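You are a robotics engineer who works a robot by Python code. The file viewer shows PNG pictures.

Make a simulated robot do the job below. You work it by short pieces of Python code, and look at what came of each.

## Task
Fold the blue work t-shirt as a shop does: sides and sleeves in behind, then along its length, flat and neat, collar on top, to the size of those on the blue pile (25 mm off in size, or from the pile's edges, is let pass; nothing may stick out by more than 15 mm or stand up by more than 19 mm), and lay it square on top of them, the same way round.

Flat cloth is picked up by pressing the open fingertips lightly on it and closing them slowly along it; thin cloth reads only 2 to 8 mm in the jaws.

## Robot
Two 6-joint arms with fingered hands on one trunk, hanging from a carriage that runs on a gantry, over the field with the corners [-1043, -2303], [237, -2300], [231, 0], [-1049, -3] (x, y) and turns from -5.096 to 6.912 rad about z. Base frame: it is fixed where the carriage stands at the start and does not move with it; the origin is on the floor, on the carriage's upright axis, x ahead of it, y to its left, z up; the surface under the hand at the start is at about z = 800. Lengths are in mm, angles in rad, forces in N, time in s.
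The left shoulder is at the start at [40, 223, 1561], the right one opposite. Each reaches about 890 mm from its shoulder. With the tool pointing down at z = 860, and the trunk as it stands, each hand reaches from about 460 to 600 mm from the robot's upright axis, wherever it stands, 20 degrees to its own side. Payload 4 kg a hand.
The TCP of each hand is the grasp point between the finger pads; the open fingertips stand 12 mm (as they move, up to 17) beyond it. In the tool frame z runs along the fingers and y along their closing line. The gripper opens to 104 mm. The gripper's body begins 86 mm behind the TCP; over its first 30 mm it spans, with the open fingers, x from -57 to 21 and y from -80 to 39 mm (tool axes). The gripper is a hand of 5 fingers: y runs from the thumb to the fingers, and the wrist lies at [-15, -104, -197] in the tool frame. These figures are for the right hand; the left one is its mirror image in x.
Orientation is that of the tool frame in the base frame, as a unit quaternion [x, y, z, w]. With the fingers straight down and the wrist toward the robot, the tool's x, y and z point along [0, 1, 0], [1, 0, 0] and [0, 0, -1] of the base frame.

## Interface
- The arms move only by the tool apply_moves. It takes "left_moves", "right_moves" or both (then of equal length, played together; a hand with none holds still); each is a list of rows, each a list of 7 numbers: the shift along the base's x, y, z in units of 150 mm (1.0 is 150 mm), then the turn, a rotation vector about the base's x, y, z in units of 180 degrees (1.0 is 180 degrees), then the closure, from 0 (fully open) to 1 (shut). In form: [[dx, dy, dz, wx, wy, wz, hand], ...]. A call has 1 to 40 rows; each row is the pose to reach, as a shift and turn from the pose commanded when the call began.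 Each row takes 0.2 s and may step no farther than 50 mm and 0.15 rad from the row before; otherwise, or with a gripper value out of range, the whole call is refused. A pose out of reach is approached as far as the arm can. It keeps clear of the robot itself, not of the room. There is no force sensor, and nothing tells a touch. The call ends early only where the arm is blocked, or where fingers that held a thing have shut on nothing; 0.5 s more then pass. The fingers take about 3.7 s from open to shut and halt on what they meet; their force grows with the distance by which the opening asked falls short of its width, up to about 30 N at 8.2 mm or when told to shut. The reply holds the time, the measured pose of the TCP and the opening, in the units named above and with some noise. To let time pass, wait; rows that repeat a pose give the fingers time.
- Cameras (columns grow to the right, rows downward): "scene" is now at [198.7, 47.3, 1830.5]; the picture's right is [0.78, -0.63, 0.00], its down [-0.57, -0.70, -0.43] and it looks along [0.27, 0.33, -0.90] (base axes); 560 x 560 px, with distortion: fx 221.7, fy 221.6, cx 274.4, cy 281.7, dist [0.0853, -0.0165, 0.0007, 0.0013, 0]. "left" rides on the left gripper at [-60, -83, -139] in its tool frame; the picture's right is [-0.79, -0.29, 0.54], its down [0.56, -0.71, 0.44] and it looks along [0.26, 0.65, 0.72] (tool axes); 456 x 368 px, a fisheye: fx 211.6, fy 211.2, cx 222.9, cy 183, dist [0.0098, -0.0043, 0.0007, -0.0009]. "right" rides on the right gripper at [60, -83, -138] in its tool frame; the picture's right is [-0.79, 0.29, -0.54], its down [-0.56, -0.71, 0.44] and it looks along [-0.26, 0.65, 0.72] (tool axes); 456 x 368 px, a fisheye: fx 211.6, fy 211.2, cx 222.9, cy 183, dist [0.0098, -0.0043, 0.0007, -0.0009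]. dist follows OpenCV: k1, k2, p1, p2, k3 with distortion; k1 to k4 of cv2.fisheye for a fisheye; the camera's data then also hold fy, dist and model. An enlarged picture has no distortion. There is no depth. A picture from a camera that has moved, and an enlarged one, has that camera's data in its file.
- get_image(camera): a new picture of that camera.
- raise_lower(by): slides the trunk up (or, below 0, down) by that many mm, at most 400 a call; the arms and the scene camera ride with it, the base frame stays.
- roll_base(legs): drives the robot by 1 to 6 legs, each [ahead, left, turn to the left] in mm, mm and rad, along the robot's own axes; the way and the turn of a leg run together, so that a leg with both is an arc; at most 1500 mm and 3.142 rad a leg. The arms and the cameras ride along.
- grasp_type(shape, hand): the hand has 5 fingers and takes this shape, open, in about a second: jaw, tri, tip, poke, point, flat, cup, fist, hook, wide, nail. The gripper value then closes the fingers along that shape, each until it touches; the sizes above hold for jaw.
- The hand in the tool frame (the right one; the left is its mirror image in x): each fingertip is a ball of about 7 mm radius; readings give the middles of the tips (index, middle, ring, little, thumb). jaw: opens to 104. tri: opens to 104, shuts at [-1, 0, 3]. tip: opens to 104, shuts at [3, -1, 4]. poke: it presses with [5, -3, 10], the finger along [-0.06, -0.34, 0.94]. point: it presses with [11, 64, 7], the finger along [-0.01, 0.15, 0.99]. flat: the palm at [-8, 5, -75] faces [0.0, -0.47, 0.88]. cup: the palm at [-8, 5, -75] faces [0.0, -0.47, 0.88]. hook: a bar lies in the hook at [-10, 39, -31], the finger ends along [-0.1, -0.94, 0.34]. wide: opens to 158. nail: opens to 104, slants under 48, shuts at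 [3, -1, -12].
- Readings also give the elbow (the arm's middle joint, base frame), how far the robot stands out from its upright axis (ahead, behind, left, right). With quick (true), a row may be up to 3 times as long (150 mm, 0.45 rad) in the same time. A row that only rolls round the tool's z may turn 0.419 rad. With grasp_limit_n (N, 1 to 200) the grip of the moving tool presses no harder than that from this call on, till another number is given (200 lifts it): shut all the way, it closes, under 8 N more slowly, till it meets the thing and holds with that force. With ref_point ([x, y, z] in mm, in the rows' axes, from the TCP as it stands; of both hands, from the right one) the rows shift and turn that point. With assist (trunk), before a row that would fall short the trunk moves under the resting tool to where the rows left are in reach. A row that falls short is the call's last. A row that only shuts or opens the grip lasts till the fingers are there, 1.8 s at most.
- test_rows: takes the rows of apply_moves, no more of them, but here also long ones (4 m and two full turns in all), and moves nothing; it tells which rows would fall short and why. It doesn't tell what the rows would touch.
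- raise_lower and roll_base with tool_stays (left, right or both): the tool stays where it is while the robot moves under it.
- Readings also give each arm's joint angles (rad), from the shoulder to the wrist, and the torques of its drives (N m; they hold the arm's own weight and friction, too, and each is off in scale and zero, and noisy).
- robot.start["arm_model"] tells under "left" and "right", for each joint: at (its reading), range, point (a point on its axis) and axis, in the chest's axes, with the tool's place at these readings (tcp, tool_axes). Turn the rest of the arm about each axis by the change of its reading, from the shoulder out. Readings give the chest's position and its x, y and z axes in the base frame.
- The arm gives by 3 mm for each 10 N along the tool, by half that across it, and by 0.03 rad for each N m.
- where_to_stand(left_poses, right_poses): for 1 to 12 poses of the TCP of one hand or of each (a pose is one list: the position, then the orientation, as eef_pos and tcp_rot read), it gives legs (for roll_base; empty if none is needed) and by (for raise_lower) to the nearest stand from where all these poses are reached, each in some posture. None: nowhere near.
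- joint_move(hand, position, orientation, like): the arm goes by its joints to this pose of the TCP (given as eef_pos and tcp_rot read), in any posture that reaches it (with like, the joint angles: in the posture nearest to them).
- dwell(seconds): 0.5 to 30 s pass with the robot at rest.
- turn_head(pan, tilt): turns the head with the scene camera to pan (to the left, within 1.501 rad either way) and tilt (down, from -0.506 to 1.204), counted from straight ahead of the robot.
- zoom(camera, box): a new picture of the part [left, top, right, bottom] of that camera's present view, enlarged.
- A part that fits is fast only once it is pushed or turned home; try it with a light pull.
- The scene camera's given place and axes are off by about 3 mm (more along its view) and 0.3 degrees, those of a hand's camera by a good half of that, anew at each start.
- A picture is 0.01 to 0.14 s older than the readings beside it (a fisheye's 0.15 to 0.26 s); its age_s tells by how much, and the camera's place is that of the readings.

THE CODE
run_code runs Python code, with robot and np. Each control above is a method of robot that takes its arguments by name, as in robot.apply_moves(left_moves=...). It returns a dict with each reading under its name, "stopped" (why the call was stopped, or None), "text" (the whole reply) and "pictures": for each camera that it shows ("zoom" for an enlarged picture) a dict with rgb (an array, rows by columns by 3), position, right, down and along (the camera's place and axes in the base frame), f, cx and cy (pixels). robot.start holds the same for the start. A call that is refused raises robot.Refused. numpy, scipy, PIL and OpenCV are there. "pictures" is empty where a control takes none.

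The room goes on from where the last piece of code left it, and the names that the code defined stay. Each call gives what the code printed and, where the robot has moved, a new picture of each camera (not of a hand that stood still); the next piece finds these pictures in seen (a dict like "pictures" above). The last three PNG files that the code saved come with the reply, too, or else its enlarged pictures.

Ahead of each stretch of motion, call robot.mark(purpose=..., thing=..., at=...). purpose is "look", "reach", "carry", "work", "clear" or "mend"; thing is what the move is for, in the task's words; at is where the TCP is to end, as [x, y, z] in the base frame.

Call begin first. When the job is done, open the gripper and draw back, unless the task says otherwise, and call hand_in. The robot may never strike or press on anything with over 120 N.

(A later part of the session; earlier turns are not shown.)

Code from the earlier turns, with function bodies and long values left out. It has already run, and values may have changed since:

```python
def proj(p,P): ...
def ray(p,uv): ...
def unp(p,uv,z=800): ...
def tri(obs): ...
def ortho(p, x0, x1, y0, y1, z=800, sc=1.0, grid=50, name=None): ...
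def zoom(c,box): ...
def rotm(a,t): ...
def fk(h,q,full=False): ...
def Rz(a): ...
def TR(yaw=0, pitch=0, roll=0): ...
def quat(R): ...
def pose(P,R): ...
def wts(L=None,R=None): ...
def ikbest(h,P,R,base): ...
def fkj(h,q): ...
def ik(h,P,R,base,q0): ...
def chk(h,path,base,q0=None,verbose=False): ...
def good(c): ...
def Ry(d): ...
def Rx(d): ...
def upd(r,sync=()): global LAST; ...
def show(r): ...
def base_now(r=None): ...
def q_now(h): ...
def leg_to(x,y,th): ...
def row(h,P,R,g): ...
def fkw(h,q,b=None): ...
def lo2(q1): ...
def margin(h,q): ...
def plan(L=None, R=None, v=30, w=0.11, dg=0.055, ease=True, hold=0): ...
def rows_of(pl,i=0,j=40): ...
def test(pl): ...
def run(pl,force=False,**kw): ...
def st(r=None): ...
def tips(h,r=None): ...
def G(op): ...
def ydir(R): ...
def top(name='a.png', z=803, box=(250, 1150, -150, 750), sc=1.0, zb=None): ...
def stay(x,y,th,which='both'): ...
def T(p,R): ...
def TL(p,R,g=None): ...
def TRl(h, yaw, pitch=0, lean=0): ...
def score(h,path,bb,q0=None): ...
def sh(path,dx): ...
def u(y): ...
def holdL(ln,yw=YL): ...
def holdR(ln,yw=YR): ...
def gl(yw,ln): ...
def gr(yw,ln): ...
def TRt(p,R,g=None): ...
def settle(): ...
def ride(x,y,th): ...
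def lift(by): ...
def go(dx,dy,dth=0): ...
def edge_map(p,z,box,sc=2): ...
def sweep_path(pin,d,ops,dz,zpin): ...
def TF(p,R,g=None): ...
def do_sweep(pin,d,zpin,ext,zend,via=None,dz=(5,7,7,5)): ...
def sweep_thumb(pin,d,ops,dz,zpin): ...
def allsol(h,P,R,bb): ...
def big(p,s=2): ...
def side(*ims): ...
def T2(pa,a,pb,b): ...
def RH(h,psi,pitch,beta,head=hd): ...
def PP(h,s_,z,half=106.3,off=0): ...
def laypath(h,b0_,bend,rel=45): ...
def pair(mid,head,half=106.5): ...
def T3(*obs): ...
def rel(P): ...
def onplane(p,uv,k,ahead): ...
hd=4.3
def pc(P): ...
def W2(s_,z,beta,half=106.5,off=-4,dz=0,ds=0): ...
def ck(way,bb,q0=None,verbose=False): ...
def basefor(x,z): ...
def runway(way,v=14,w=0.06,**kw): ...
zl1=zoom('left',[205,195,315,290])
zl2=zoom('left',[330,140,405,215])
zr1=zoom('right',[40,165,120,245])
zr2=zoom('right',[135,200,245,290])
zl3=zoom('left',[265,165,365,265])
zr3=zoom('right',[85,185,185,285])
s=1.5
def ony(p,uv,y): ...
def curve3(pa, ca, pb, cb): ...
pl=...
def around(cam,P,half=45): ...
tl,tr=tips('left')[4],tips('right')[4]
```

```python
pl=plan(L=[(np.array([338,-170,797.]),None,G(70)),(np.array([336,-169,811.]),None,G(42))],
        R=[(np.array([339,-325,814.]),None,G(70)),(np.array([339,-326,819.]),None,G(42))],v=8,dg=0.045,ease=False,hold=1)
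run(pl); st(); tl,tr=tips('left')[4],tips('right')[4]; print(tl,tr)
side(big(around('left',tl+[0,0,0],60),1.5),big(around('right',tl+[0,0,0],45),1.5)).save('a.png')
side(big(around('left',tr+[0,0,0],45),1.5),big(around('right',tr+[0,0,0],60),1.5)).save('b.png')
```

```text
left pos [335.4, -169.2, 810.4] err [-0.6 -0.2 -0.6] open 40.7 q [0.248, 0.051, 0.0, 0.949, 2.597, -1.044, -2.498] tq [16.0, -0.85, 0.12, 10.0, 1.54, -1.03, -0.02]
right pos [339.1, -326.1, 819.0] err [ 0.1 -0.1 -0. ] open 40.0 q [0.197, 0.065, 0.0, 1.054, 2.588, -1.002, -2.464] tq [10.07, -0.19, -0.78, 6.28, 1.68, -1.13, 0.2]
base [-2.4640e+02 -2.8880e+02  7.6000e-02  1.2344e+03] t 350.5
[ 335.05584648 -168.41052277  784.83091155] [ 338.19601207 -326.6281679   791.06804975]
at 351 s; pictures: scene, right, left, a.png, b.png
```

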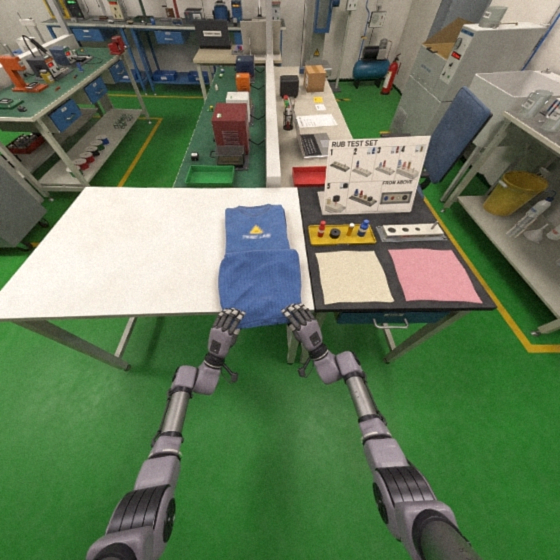

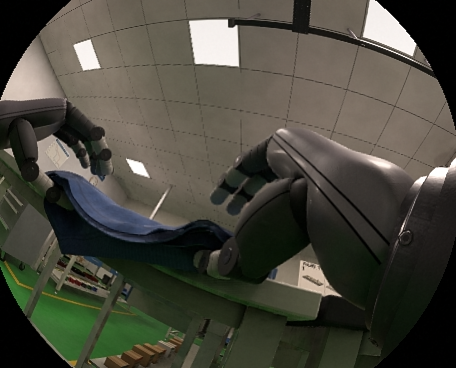

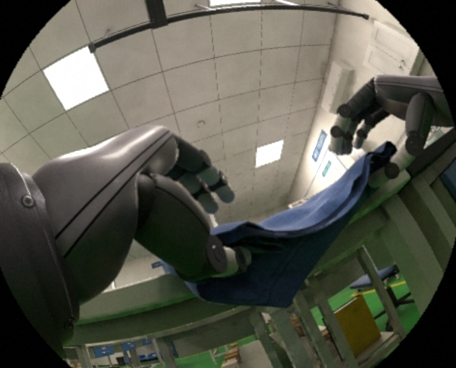

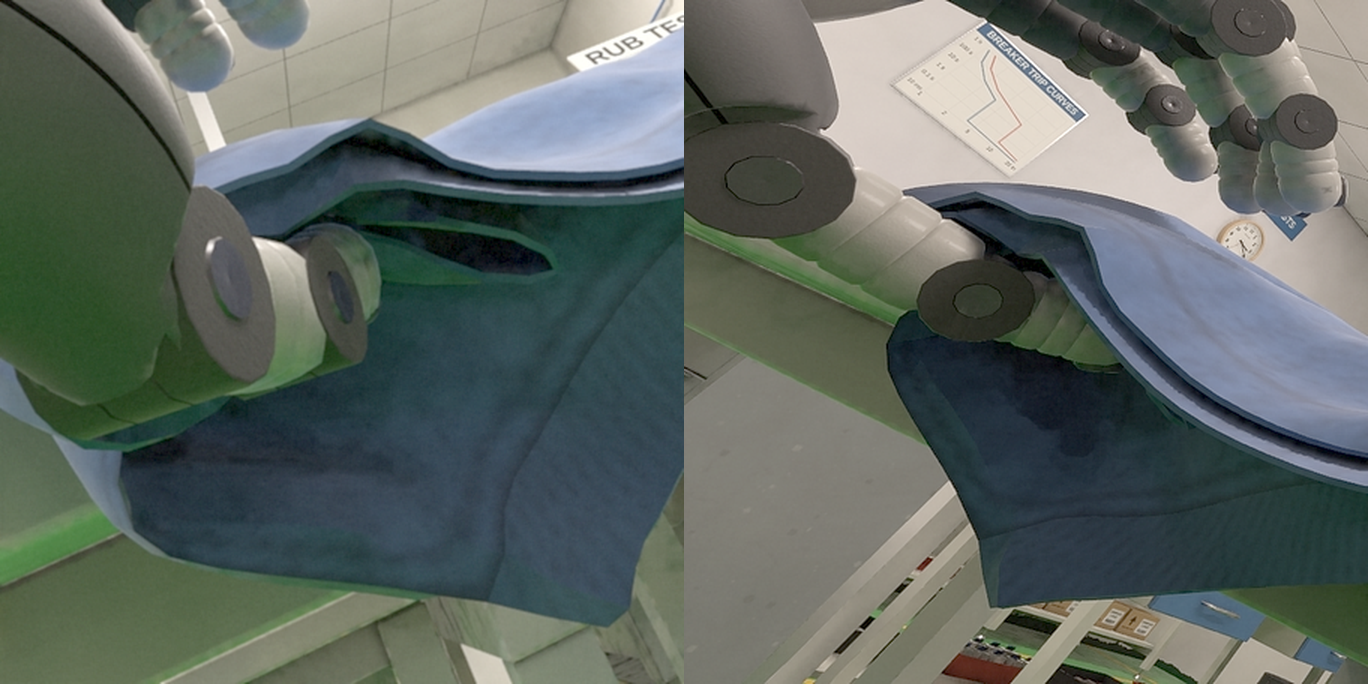

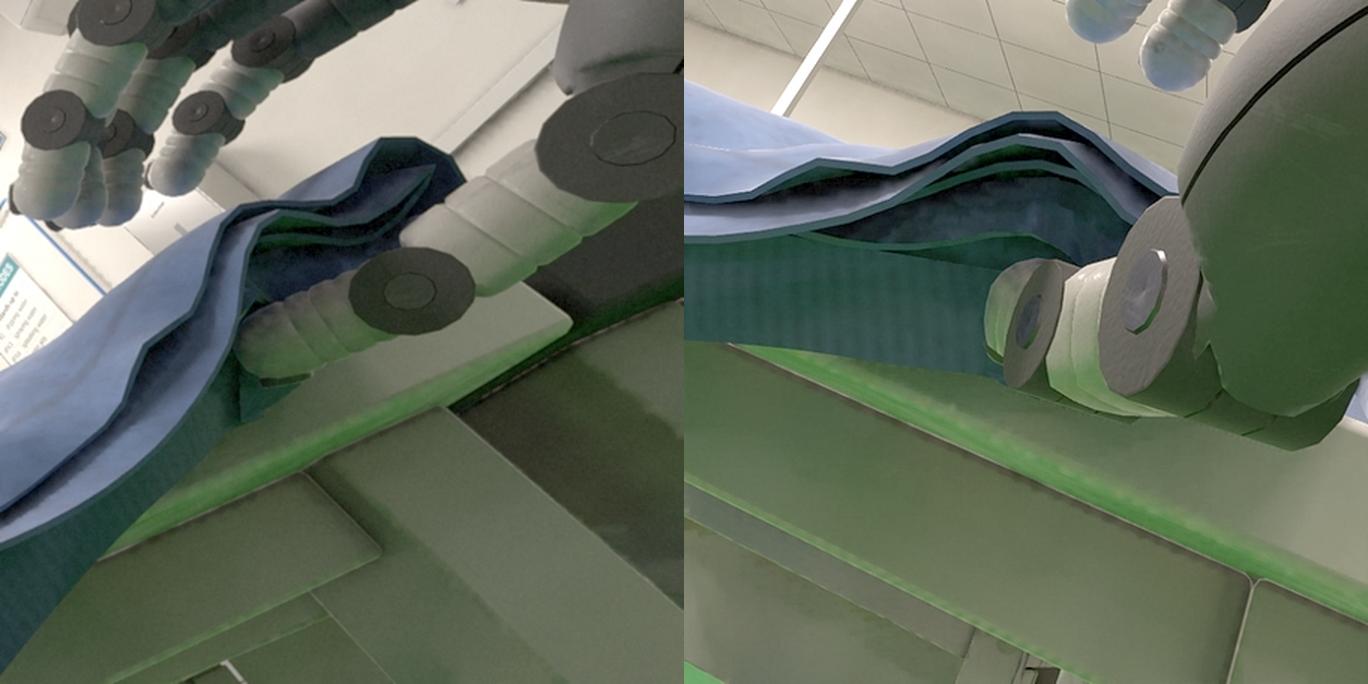

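```python
pl=plan(L=[(np.array([332,-168,812.]),None,None),(np.array([332,-168,824.]),None,None)],
        R=[(np.array([327,-330,817.]),None,None),(np.array([328,-330,830.]),None,None)],v=6,ease=False,hold=1)
run(pl); st(); tl,tr=tips('left')[4],tips('right')[4]; print(tl,tr)
side(big(around('left',tl+[0,0,0],60),1.5),big(around('right',tl+[0,0,0],45),1.5)).save('a.png')
side(big(around('left',tr+[0,0,0],45),1.5),big(around('right',tr+[0,0,0],60),1.5)).save('b.png')
```

```text
left pos [332.0, -168.1, 823.8] err [ 0.  -0.1 -0.2] open 40.5 q [0.202, 0.056, 0.0, 1.065, 2.578, -0.983, -2.454] tq [14.98, -0.12, 0.16, 10.42, 1.67, -1.01, -0.04]
right pos [327.5, -330.1, 830.3] err [-0.5 -0.1  0.3] open 40.9 q [0.134, 0.073, 0.0, 1.18, 2.576, -0.949, -2.423] tq [8.51, -0.39, -0.38, 6.6, 1.58, -0.92, 0.24]
base [-2.4630e+02 -2.8880e+02  7.6000e-02  1.2344e+03] t 352.4
[ 330.64461306 -167.20225142  794.32938796] [ 326.4644969  -330.60917567  800.96745027]
at 353 s; pictures: scene, right, left, a.png, b.png
```

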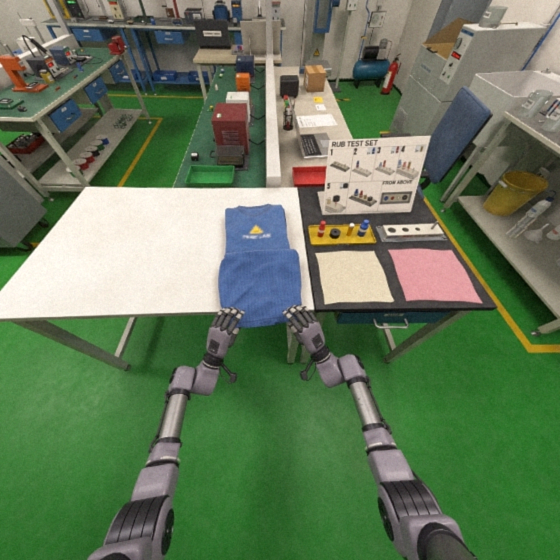

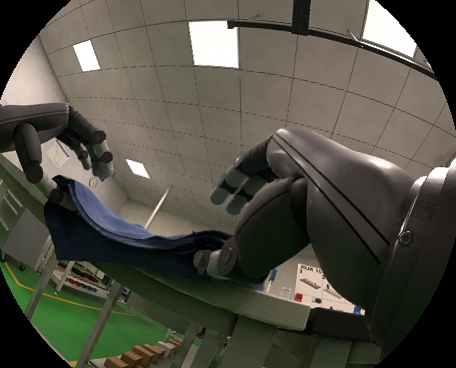

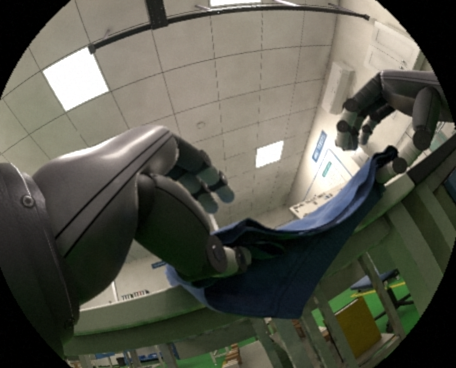

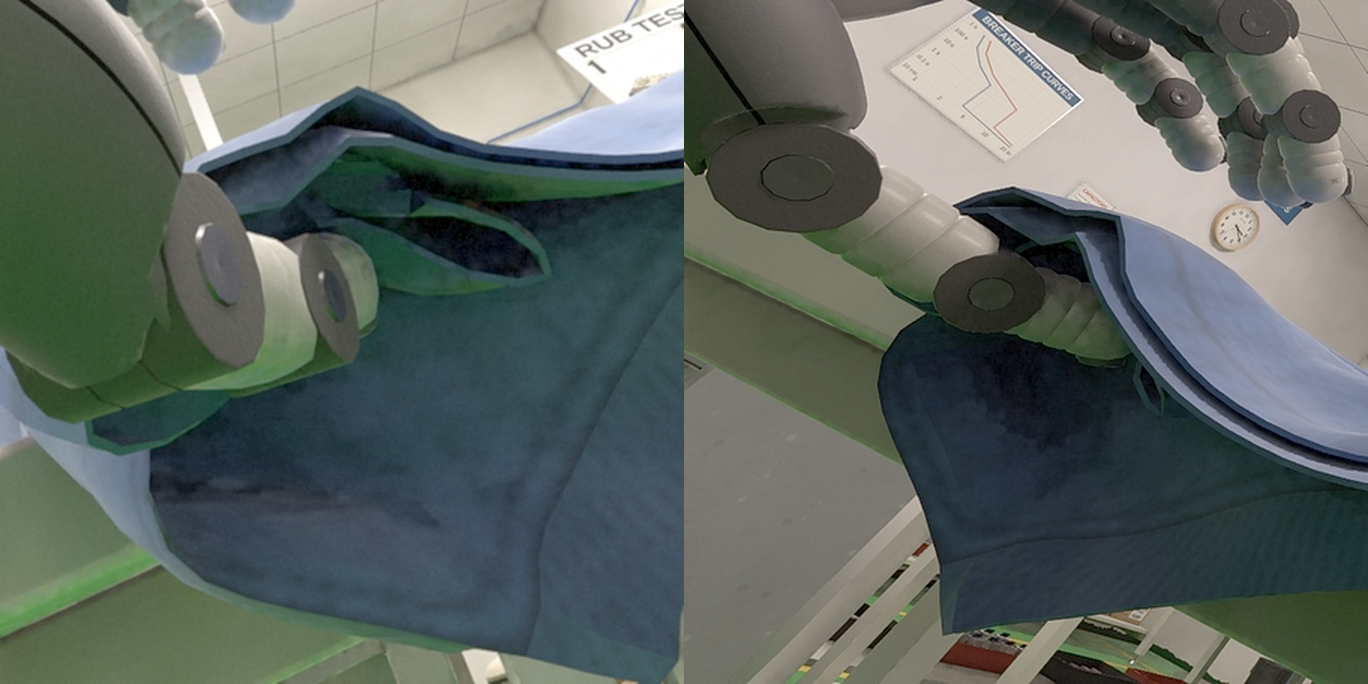

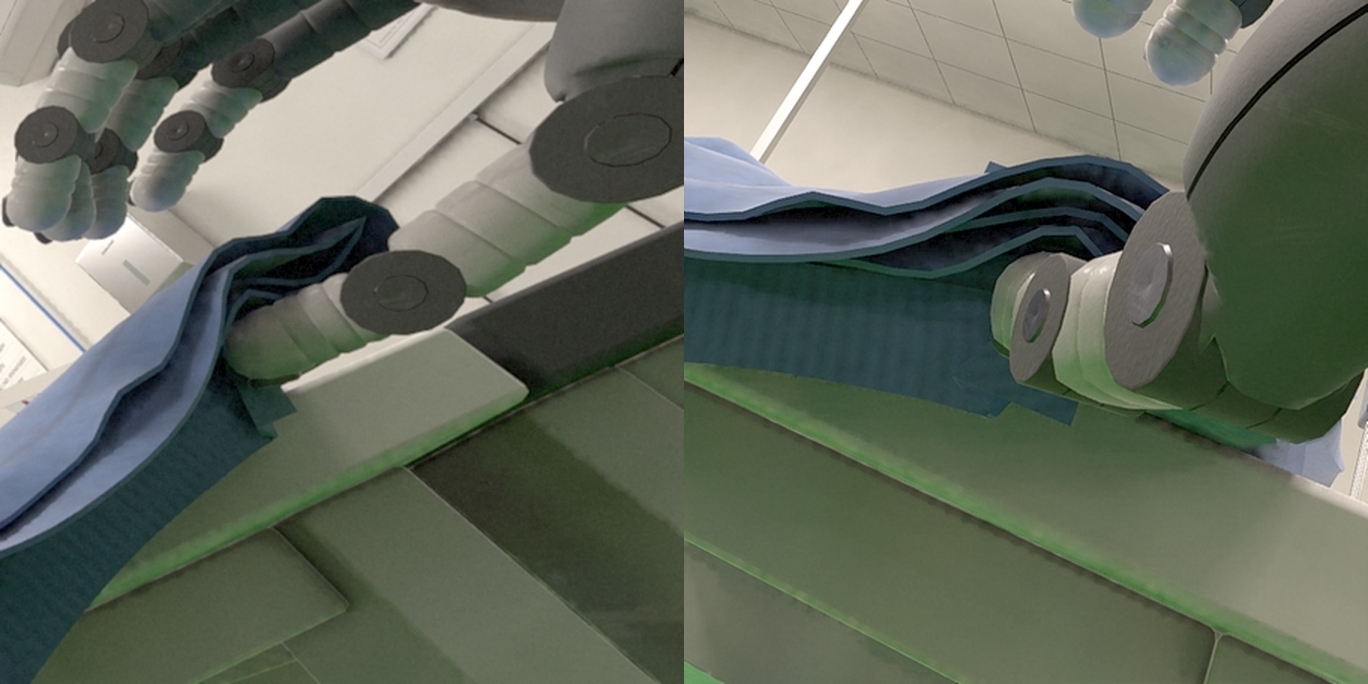

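```python
pl=plan(L=[(np.array([335,-168,826.]),None,1.0),(np.array([335,-168,826.]),None,1.0)],
        R=[(np.array([333,-331,828.]),None,1.0),(np.array([333,-331,828.]),None,1.0)],v=6,dg=0.05,ease=False,hold=2)
run(pl); st()
pl=plan(L=[(np.array([347,-167,862.]),RH('left',32,82,8,hd),None)],R=[(np.array([349,-330,864.]),RH('right',32,82,8,hd),None)],v=10)
run(pl); st(); tl,tr=tips('left')[4],tips('right')[4]; print(tl,tr)
side(big(around('left',tl+[0,0,-20],80),1.5),big(around('right',tl+[0,0,-20],60),1.5)).save('a.png')
side(big(around('left',tr+[0,0,-20],60),1.5),big(around('right',tr+[0,0,-20],80),1.5)).save('b.png')
zs=zoom('scene',[195,230,335,360]); big(zs,1.8).save('c.png')
```

```text
left pos [335.1, -168.2, 825.5] err [ 0.1 -0.2 -0.5] open 4.1 q [0.211, 0.054, 0.0, 1.061, 2.576, -0.981, -2.452] tq [15.58, -0.55, 0.15, 10.46, 1.58, -0.95, -0.03]
right pos [332.5, -331.0, 827.9] err [-0.5  0.  -0.1] open 3.5 q [0.155, 0.075, 0.0, 1.143, 2.583, -0.963, -2.431] tq [8.99, 0.61, 0.38, 5.88, 1.48, -0.88, 0.14]
base [-2.4630e+02 -2.8870e+02  7.6000e-02  1.2344e+03] t 357.3
left pos [346.9, -167.2, 861.8] err [-0.1 -0.2 -0.2] open 3.2 q [0.134, 0.044, 0.0, 1.405, 2.321, -0.668, -2.096] tq [14.2, -1.21, 0.01, 12.17, 1.5, -0.78, -0.05]
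right pos [349.3, -330.2, 864.2] err [ 0.3 -0.2  0.2] open 3.2 q [0.096, 0.065, 0.0, 1.461, 2.325, -0.649, -2.079] tq [8.28, -0.3, 0.31, 6.95, 1.6, -0.73, 0.18]
base [-2.4640e+02 -2.8870e+02  7.6000e-02  1.2344e+03] t 358.8
[ 348.56873492 -164.18982071  858.29797995] [ 349.13206234 -328.45035434  858.68179948]
at 360 s; pictures: scene, right, left, a.png, b.png, c.png
```

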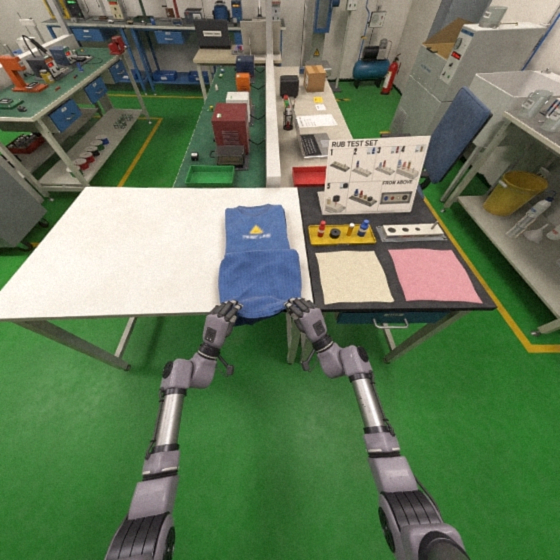

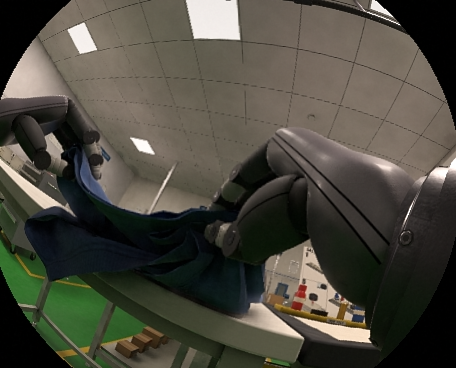

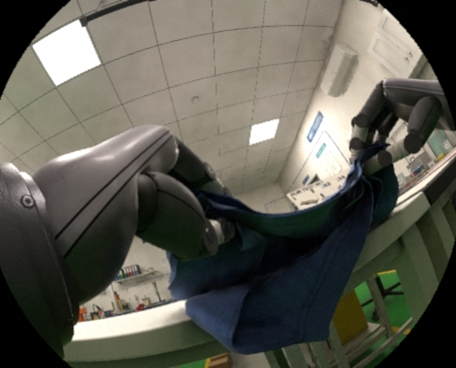

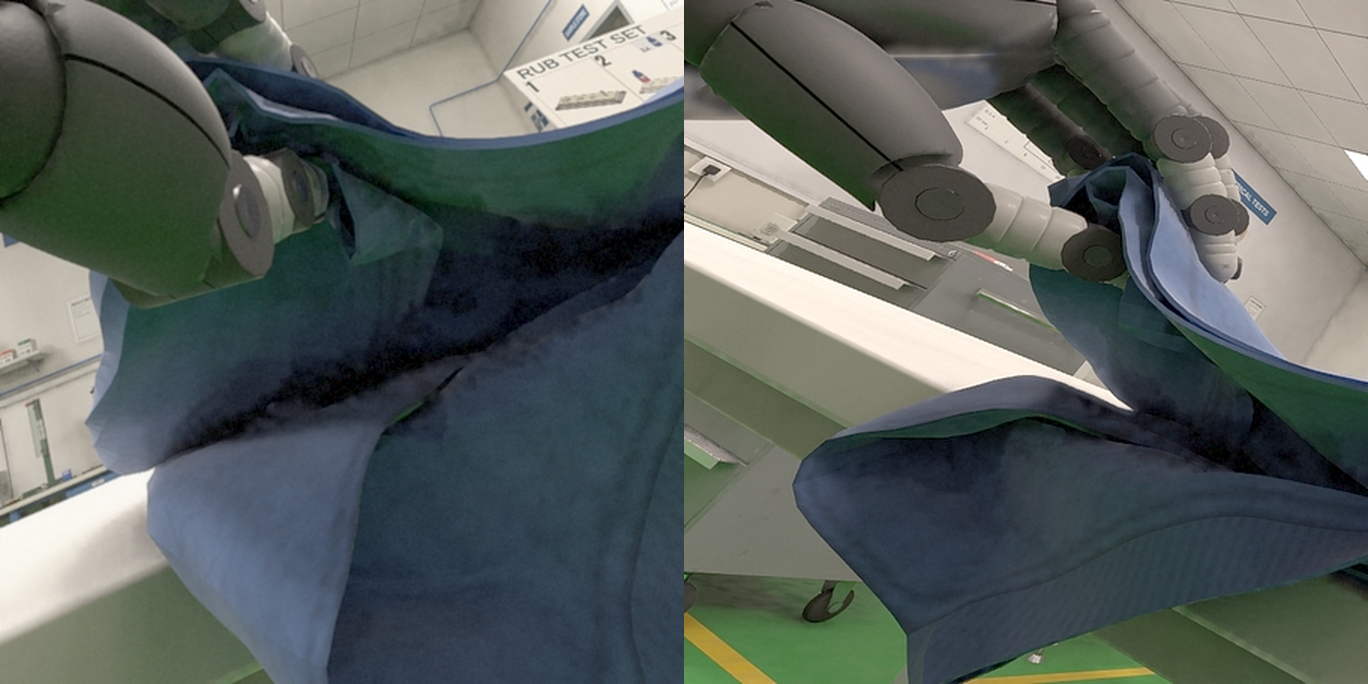

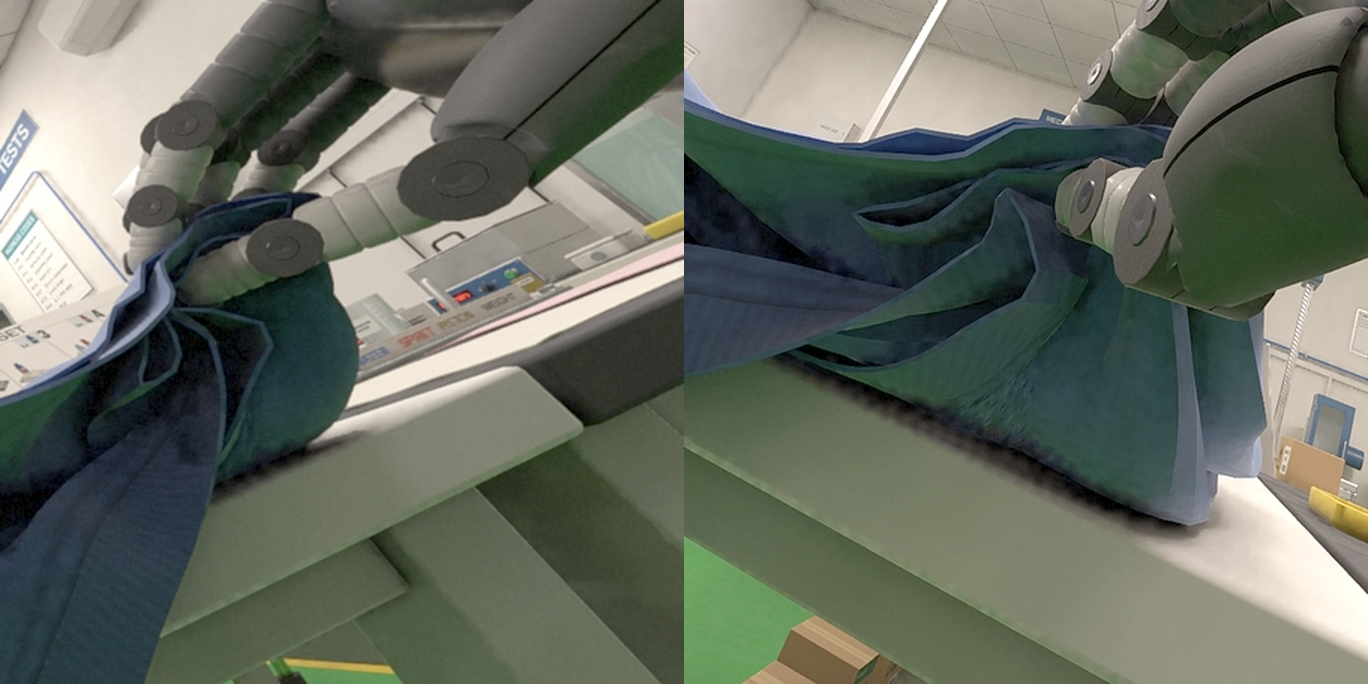

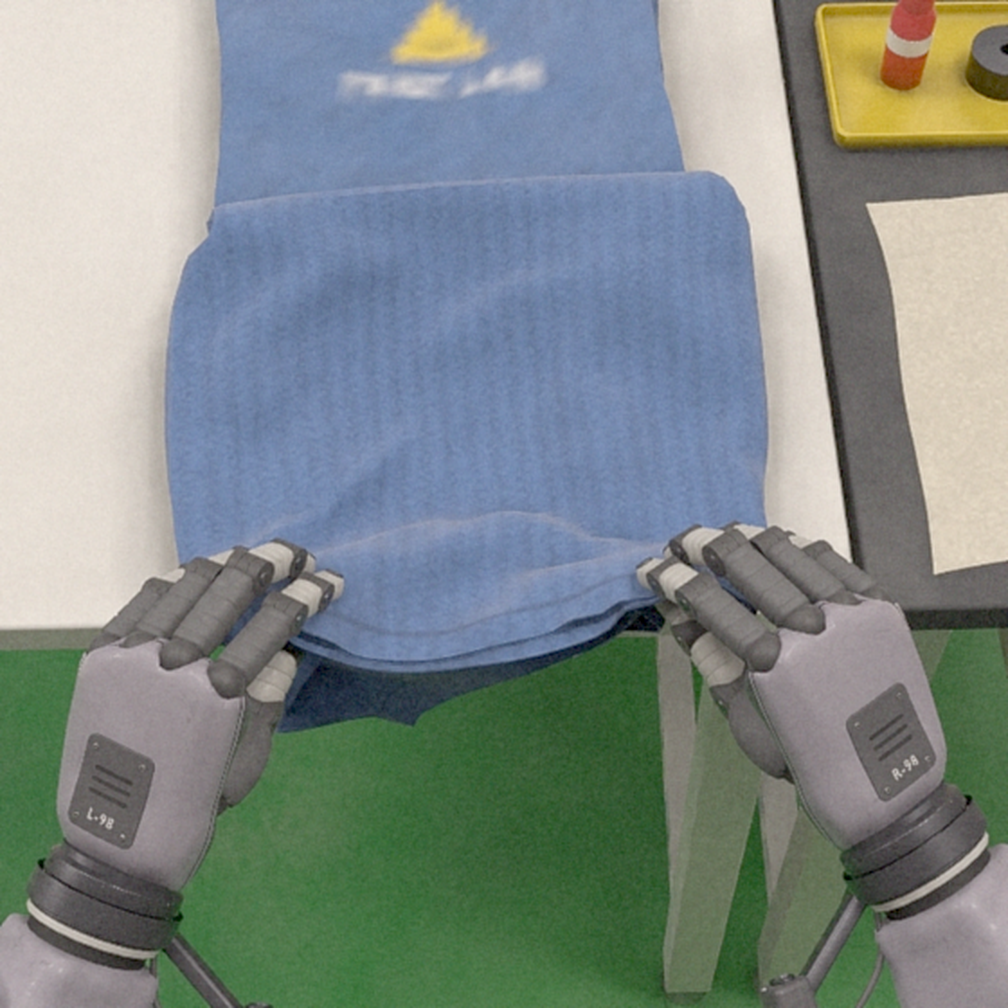

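```python
robot.mark(purpose='mend',thing='blue t-shirt hem',at=[347,-330,872])
pl=plan(R=[(np.array([348,-330,874.]),None,G(26))],v=6,dg=0.05,ease=False,hold=3)
run(pl); st(); tr=tips('right')[4]; print(tr)
side(big(around('left',tr+[0,0,-20],60),1.5),big(around('right',tr+[0,0,-20],80),1.5)).save('b.png')
```

```text
left pos [347.0, -167.3, 861.8] err [ 0.  -0.3 -0.2] open 3.2 q [0.134, 0.044, 0.0, 1.405, 2.323, -0.668, -2.098] tq [14.41, -0.82, 0.08, 11.84, 1.42, -0.74, 0.02]
right pos [348.0, -330.6, 873.8] err [ 0.  -0.6 -0.2] open 24.2 q [0.084, 0.063, 0.0, 1.511, 2.288, -0.623, -2.033] tq [8.44, -0.44, -0.34, 6.85, 1.39, -0.82, 0.18]
base [-2.4630e+02 -2.8880e+02  7.6000e-02  1.2344e+03] t 362.1
[ 345.09841061 -330.47292095  852.44152089]
at 362 s; pictures: scene, right, b.png
```

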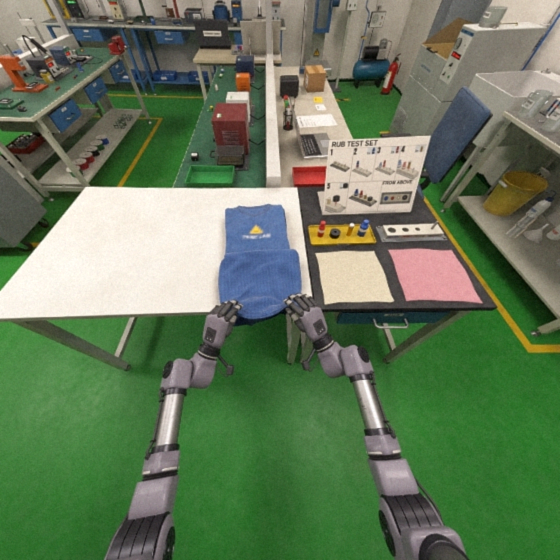

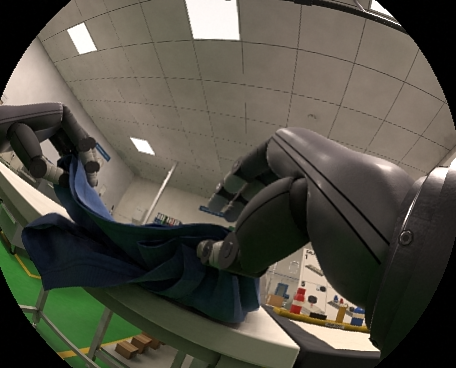

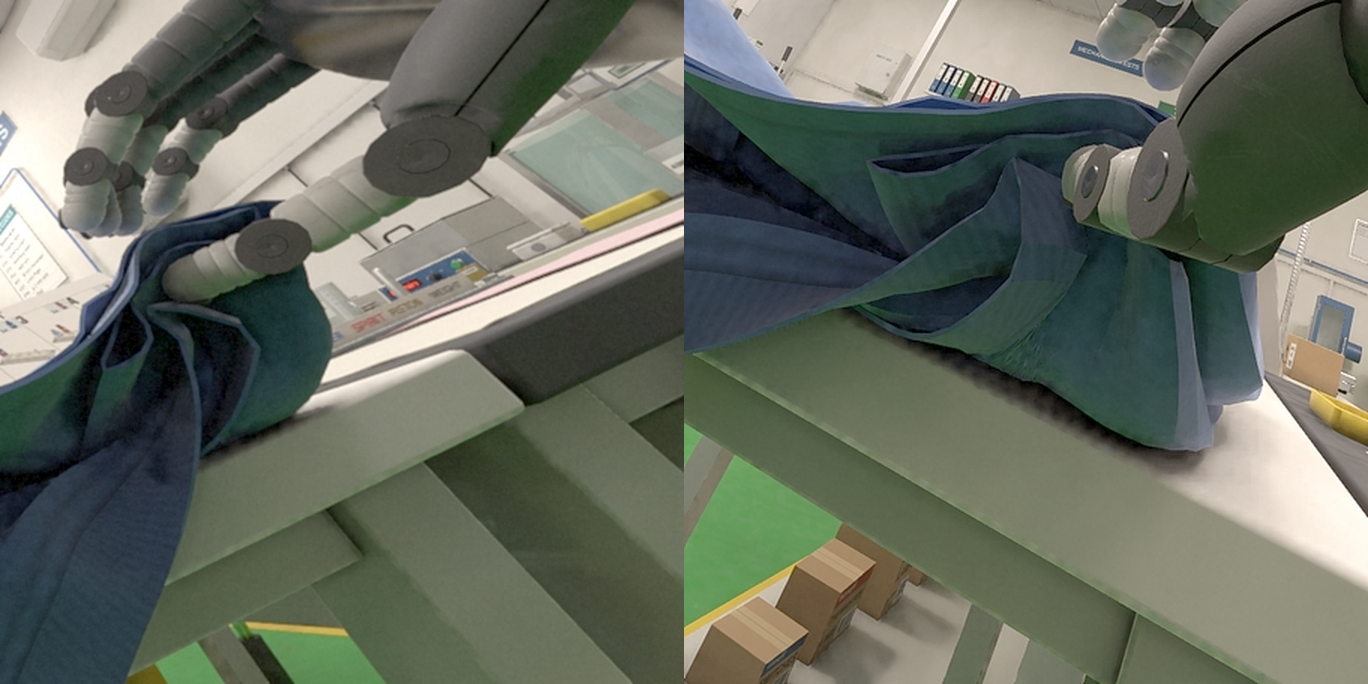

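```python
pl=plan(R=[(np.array([350,-314,883.]),None,None),(np.array([349,-293,888.]),None,None)],v=7,ease=False,hold=3)
run(pl); st(); tr=tips('right')[4]; print(tr)
side(big(around('left',tr+[0,-20,-20],70),1.5),big(around('right',tr+[0,-15,-20],90),1.5)).save('b.png')
zs=zoom('scene',[195,230,335,360]); big(zs,1.8).save('c.png')
```

```text
left pos [347.0, -167.4, 861.8] err [ 0.  -0.4 -0.2] open 3.2 q [0.134, 0.044, 0.0, 1.405, 2.323, -0.668, -2.098] tq [14.73, -0.44, 0.16, 12.09, 1.43, -0.76, 0.01]
right pos [348.7, -292.9, 887.6] err [-0.3  0.1 -0.4] open 24.2 q [0.086, -0.042, 0.0, 1.564, 2.126, -0.59, -1.963] tq [7.8, -1.72, -0.6, 6.54, 1.37, -0.68, 0.25]
base [-2.4630e+02 -2.8880e+02  7.6000e-02  1.2344e+03] t 364.0
[ 345.79841061 -292.77292095  866.24152089]
at 364 s; pictures: scene, right, b.png, c.png
```

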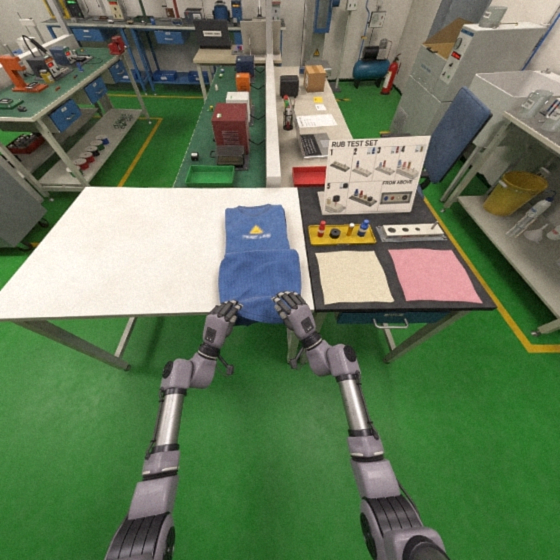

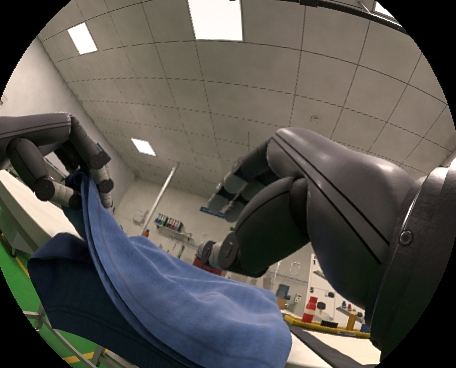

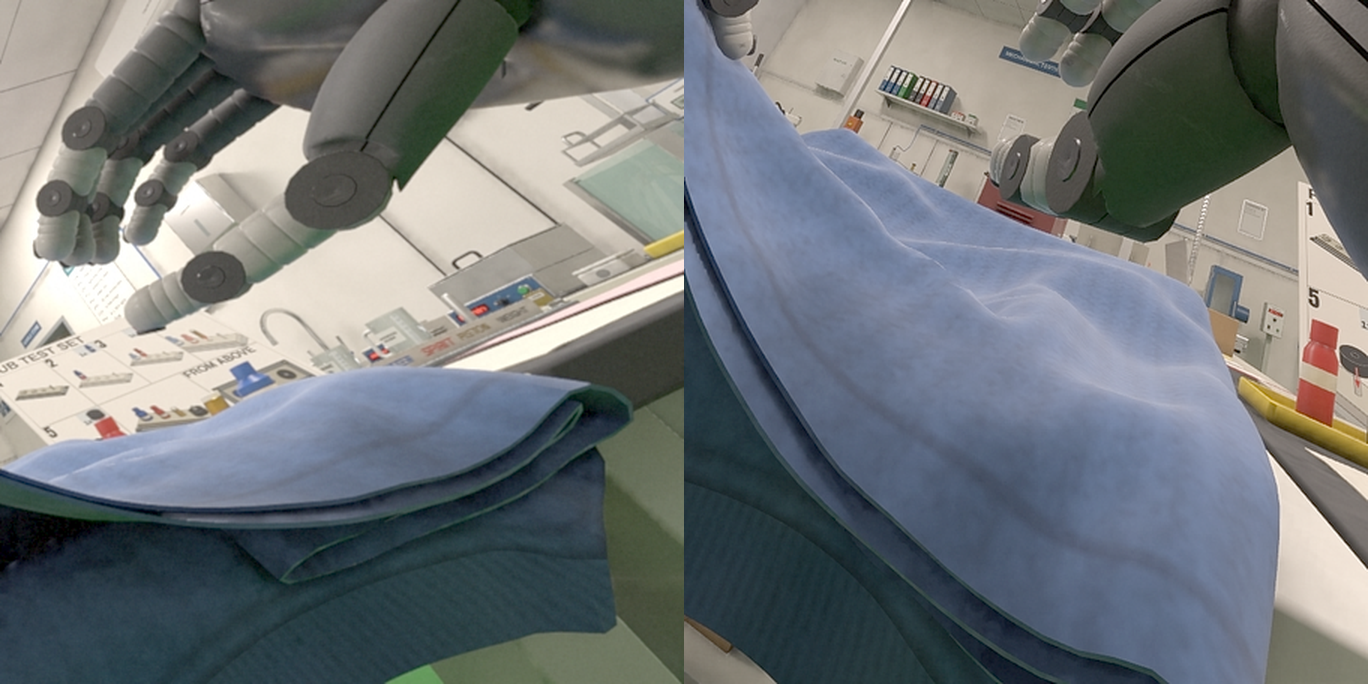

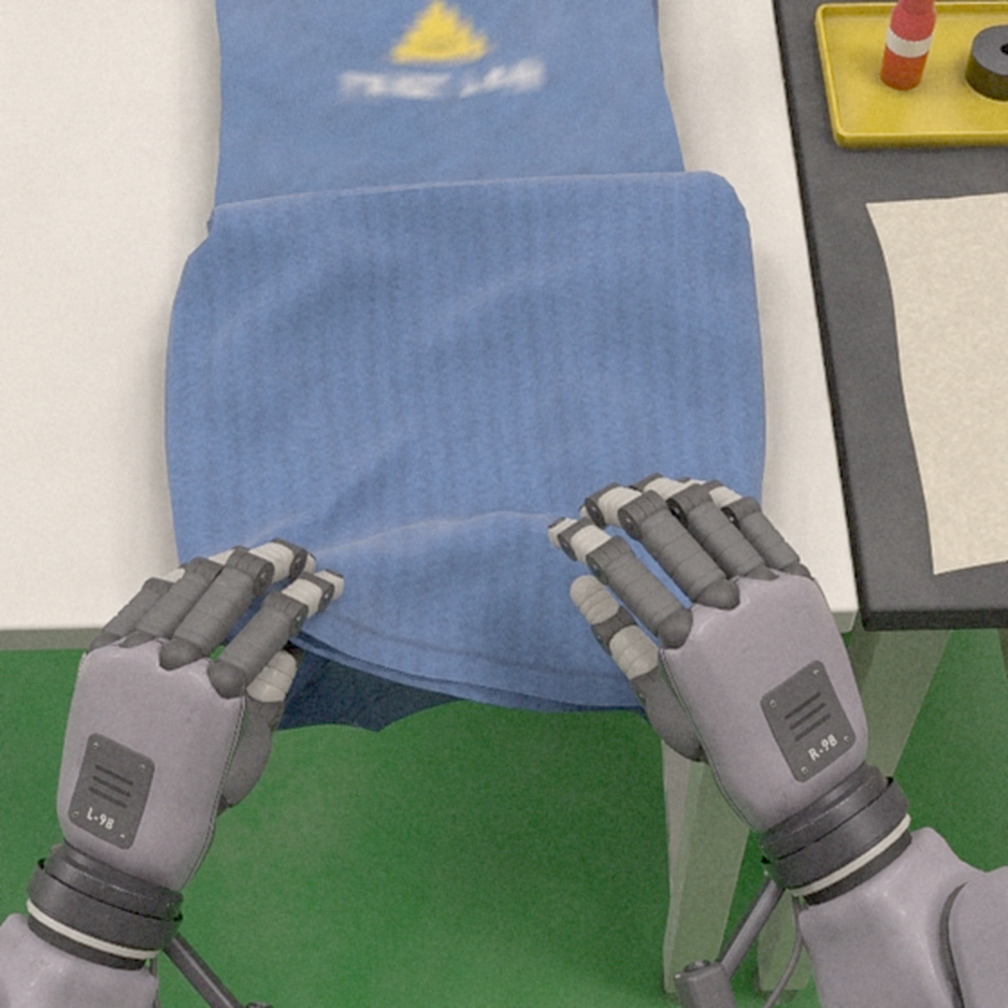

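```python
robot.mark(purpose='mend',thing='blue t-shirt hem',at=[285,-325,868])
pl=plan(L=[(np.array([352,-169,872.]),RH('left',32,82,10,hd),None),(np.array([382,-182,938.]),RH('left',32,82,20,hd),None)],
        R=[(np.array([305,-312,885.]),None,G(42)),(np.array([285,-325,868.]),None,G(60))],v=12)
run(pl); st(); tr=tips('right')[4]; print(tr)
zl=around('left',np.array([350,-320,830]),75); zr=around('right',np.array([350,-280,840]),110)
side(big(zl,1.5),big(zr,1.5)).save('b.png')
zs=zoom('scene',[195,230,335,360]); big(zs,1.8).save('c.png')
```

```text
left pos [381.7, -181.3, 938.5] err [-0.3  0.7  0.5] open 3.2 q [0.171, -0.166, 0.0, 1.751, 1.204, -0.522, -1.044] tq [15.63, -3.64, 0.2, 12.19, 0.45, 0.39, -0.03]
right pos [284.8, -325.4, 867.8] err [-0.2 -0.4 -0.2] open 59.3 q [-0.096, 0.045, 0.0, 1.689, 2.281, -0.618, -2.047] tq [6.11, 0.04, -0.49, 6.84, 1.54, -0.89, 0.07]
base [-2.4640e+02 -2.8870e+02  7.6000e-02  1.2344e+03] t 367.3
[ 277.69397395 -326.39109848  832.38796649]
at 368 s; pictures: scene, right, left, b.png, c.png
```

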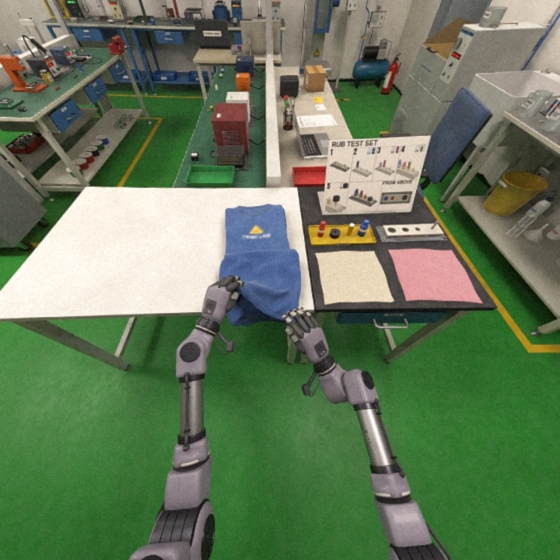

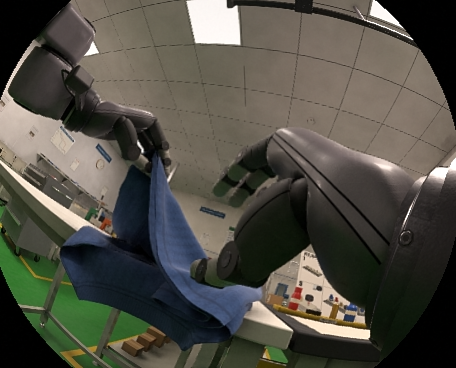

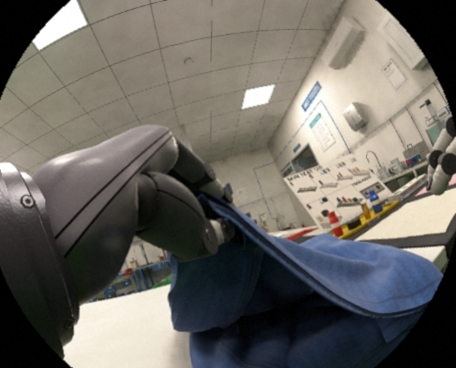

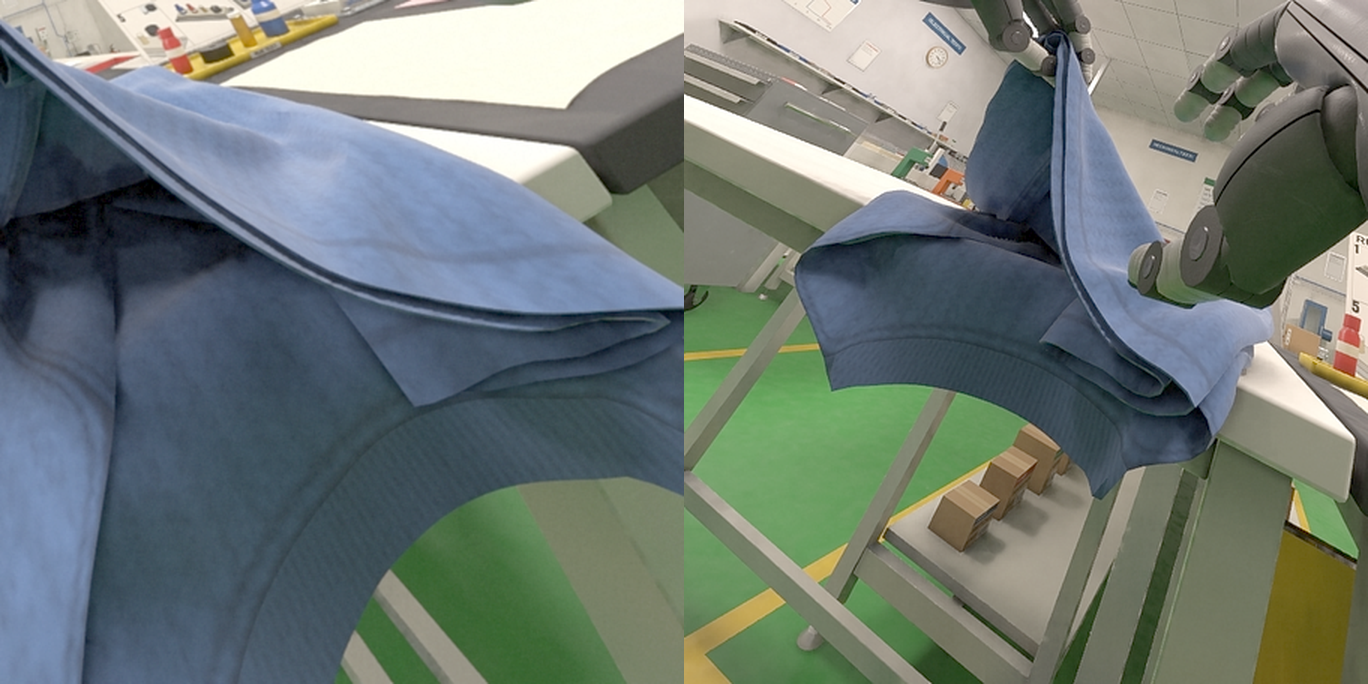

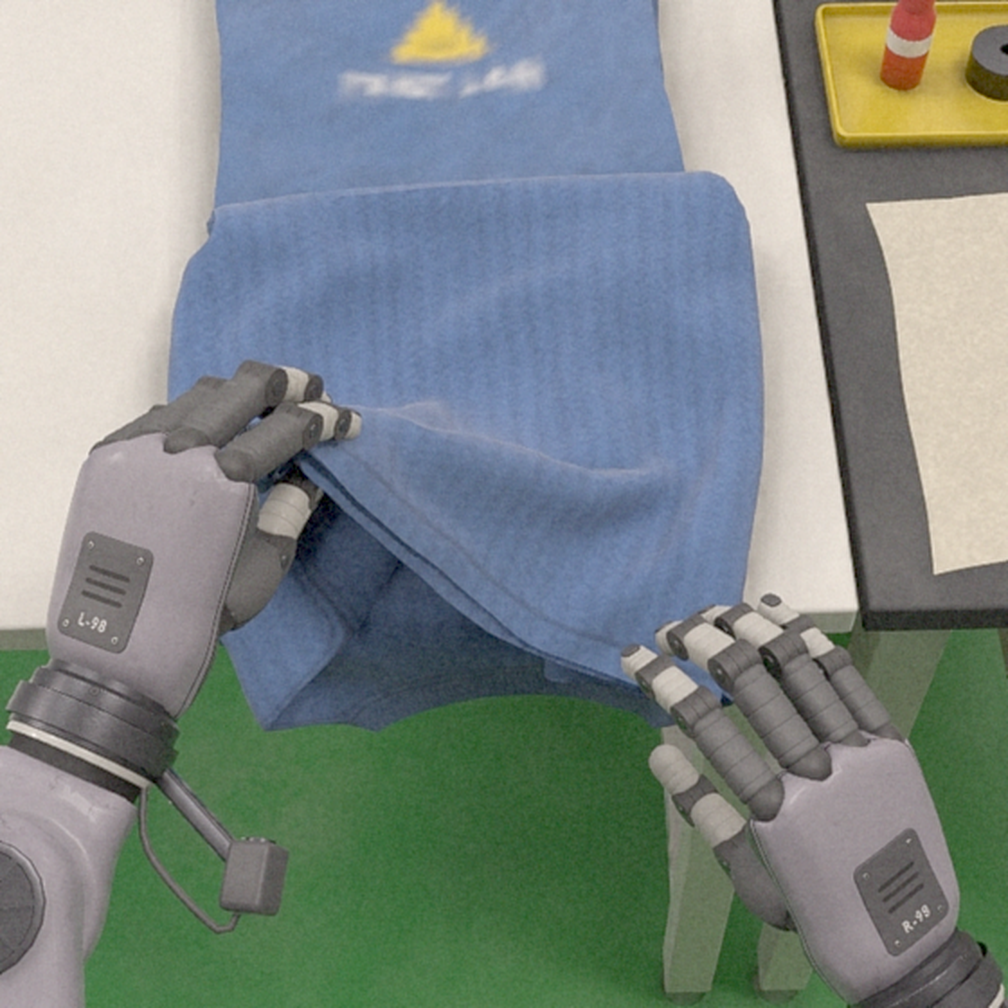

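```python
s=1.5
cb=[(1060,120),(1053,200),(1060,260),(1083,312),(1115,350),(1160,385)]
curve3(zl,[(90,135),(180,197),(270,262),(340,293),(430,320),(520,331),(600,322)],zr,cb)
print('flap corner',T2(zl,(416,405),zr,(1040,344)))
print('inner loop',T2(zl,(668,322),zr,(1168,388)))
```

```text
(90, 135) [ 362.8 -210.2  887. ] 0.1
   (180, 197) [ 351.1 -230.8  857.9] 0.2
   (270, 262) [ 347.3 -250.5  829.6] 0.0
   (340, 293) [ 372.  -288.1  790.6] 0.0
   (430, 320) [ 320.4 -271.1  820.3] 0.1
   (520, 331) [ 301.8 -273.6  829. ] 0.0
   (600, 322) [ 285.9 -272.6  841.5] 0.1
flap corner (array([ 345.5, -273.8,  777.7]), np.float64(2.2))
inner loop (array([ 322.6, -343.6,  789.7]), np.float64(0.8))
at 368 s; pictures: none, as the robot has not moved
```

```python
pl=plan(L=[(np.array([402,-182,985.]),RH('left',32,82,28,hd),None)],
        R=[(np.array([300,-285,872.]),None,None)],v=11)
run(pl); st(); tr=tips('right')[4]; print(tr)
zl=around('left',np.array([360,-280,850]),75); zr=around('right',np.array([360,-260,860]),110)
side(big(zl,1.5),big(zr,1.5)).save('b.png')
zs=zoom('scene',[195,230,335,360]); big(zs,1.8).save('c.png')
```

```text
NOT RUN ["left hand would fall short: row 3, 4, 5, 6 (row 3: the arm would meet the robot's body; short by 13.0 mm and 0.035 rad; another posture of the arm reaches the last pose; with assist the robot looks for a place from which the rows are in reach)"]
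Traceback (most recent call last):
  File "code156", line 3, in <module>
    run(pl); st(); tr=tips('right')[4]; print(tr)
    ~~~^^^^
  File "code19", line 37, in run
    print('NOT RUN',t);raise RuntimeError('short')
                       ^^^^^^^^^^^^^^^^^^^^^^^^^^^
RuntimeError: short
at 368 s; pictures: scene
```

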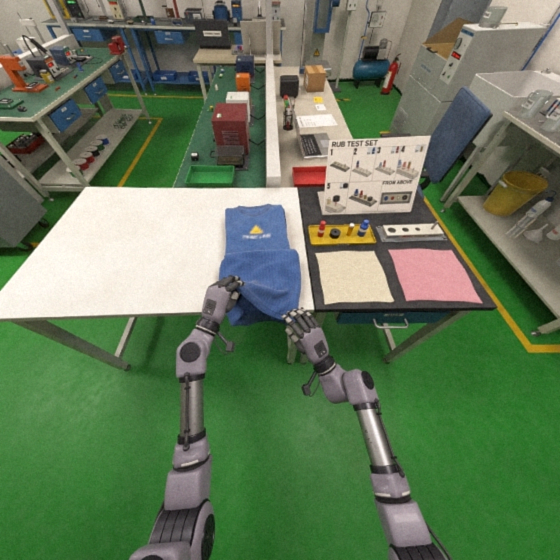

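```python
pl=plan(L=[(np.array([408,-178,985.]),RH('left',42,82,28,hd),None)],
        R=[(np.array([300,-285,872.]),RH('right',38,82,8,hd),None)],v=11)
run(pl); st(); tr=tips('right')[4]; print(tr)
zl=around('left',np.array([360,-280,850]),75); zr=around('right',np.array([360,-260,860]),110)
side(big(zl,1.5),big(zr,1.5)).save('b.png')
zs=zoom('scene',[195,230,335,360]); big(zs,1.8).save('c.png')
```

```text
left pos [407.8, -177.7, 984.5] err [-0.2  0.3 -0.5] open 3.0 q [0.337, -0.106, 0.0, 1.712, 1.056, -0.707, -0.642] tq [18.67, -2.14, 0.14, 12.36, 0.42, 0.73, 0.01]
right pos [300.0, -285.4, 871.6] err [ 0.  -0.4 -0.4] open 59.3 q [-0.007, -0.028, 0.0, 1.611, 2.136, -0.702, -1.936] tq [6.4, -2.71, -0.02, 7.45, 1.33, -0.54, 0.19]
base [-2.4630e+02 -2.8880e+02  7.6000e-02  1.2344e+03] t 369.8
[ 293.11795297 -286.62623116  836.15111023]
at 371 s; pictures: scene, right, left, b.png, c.png
```

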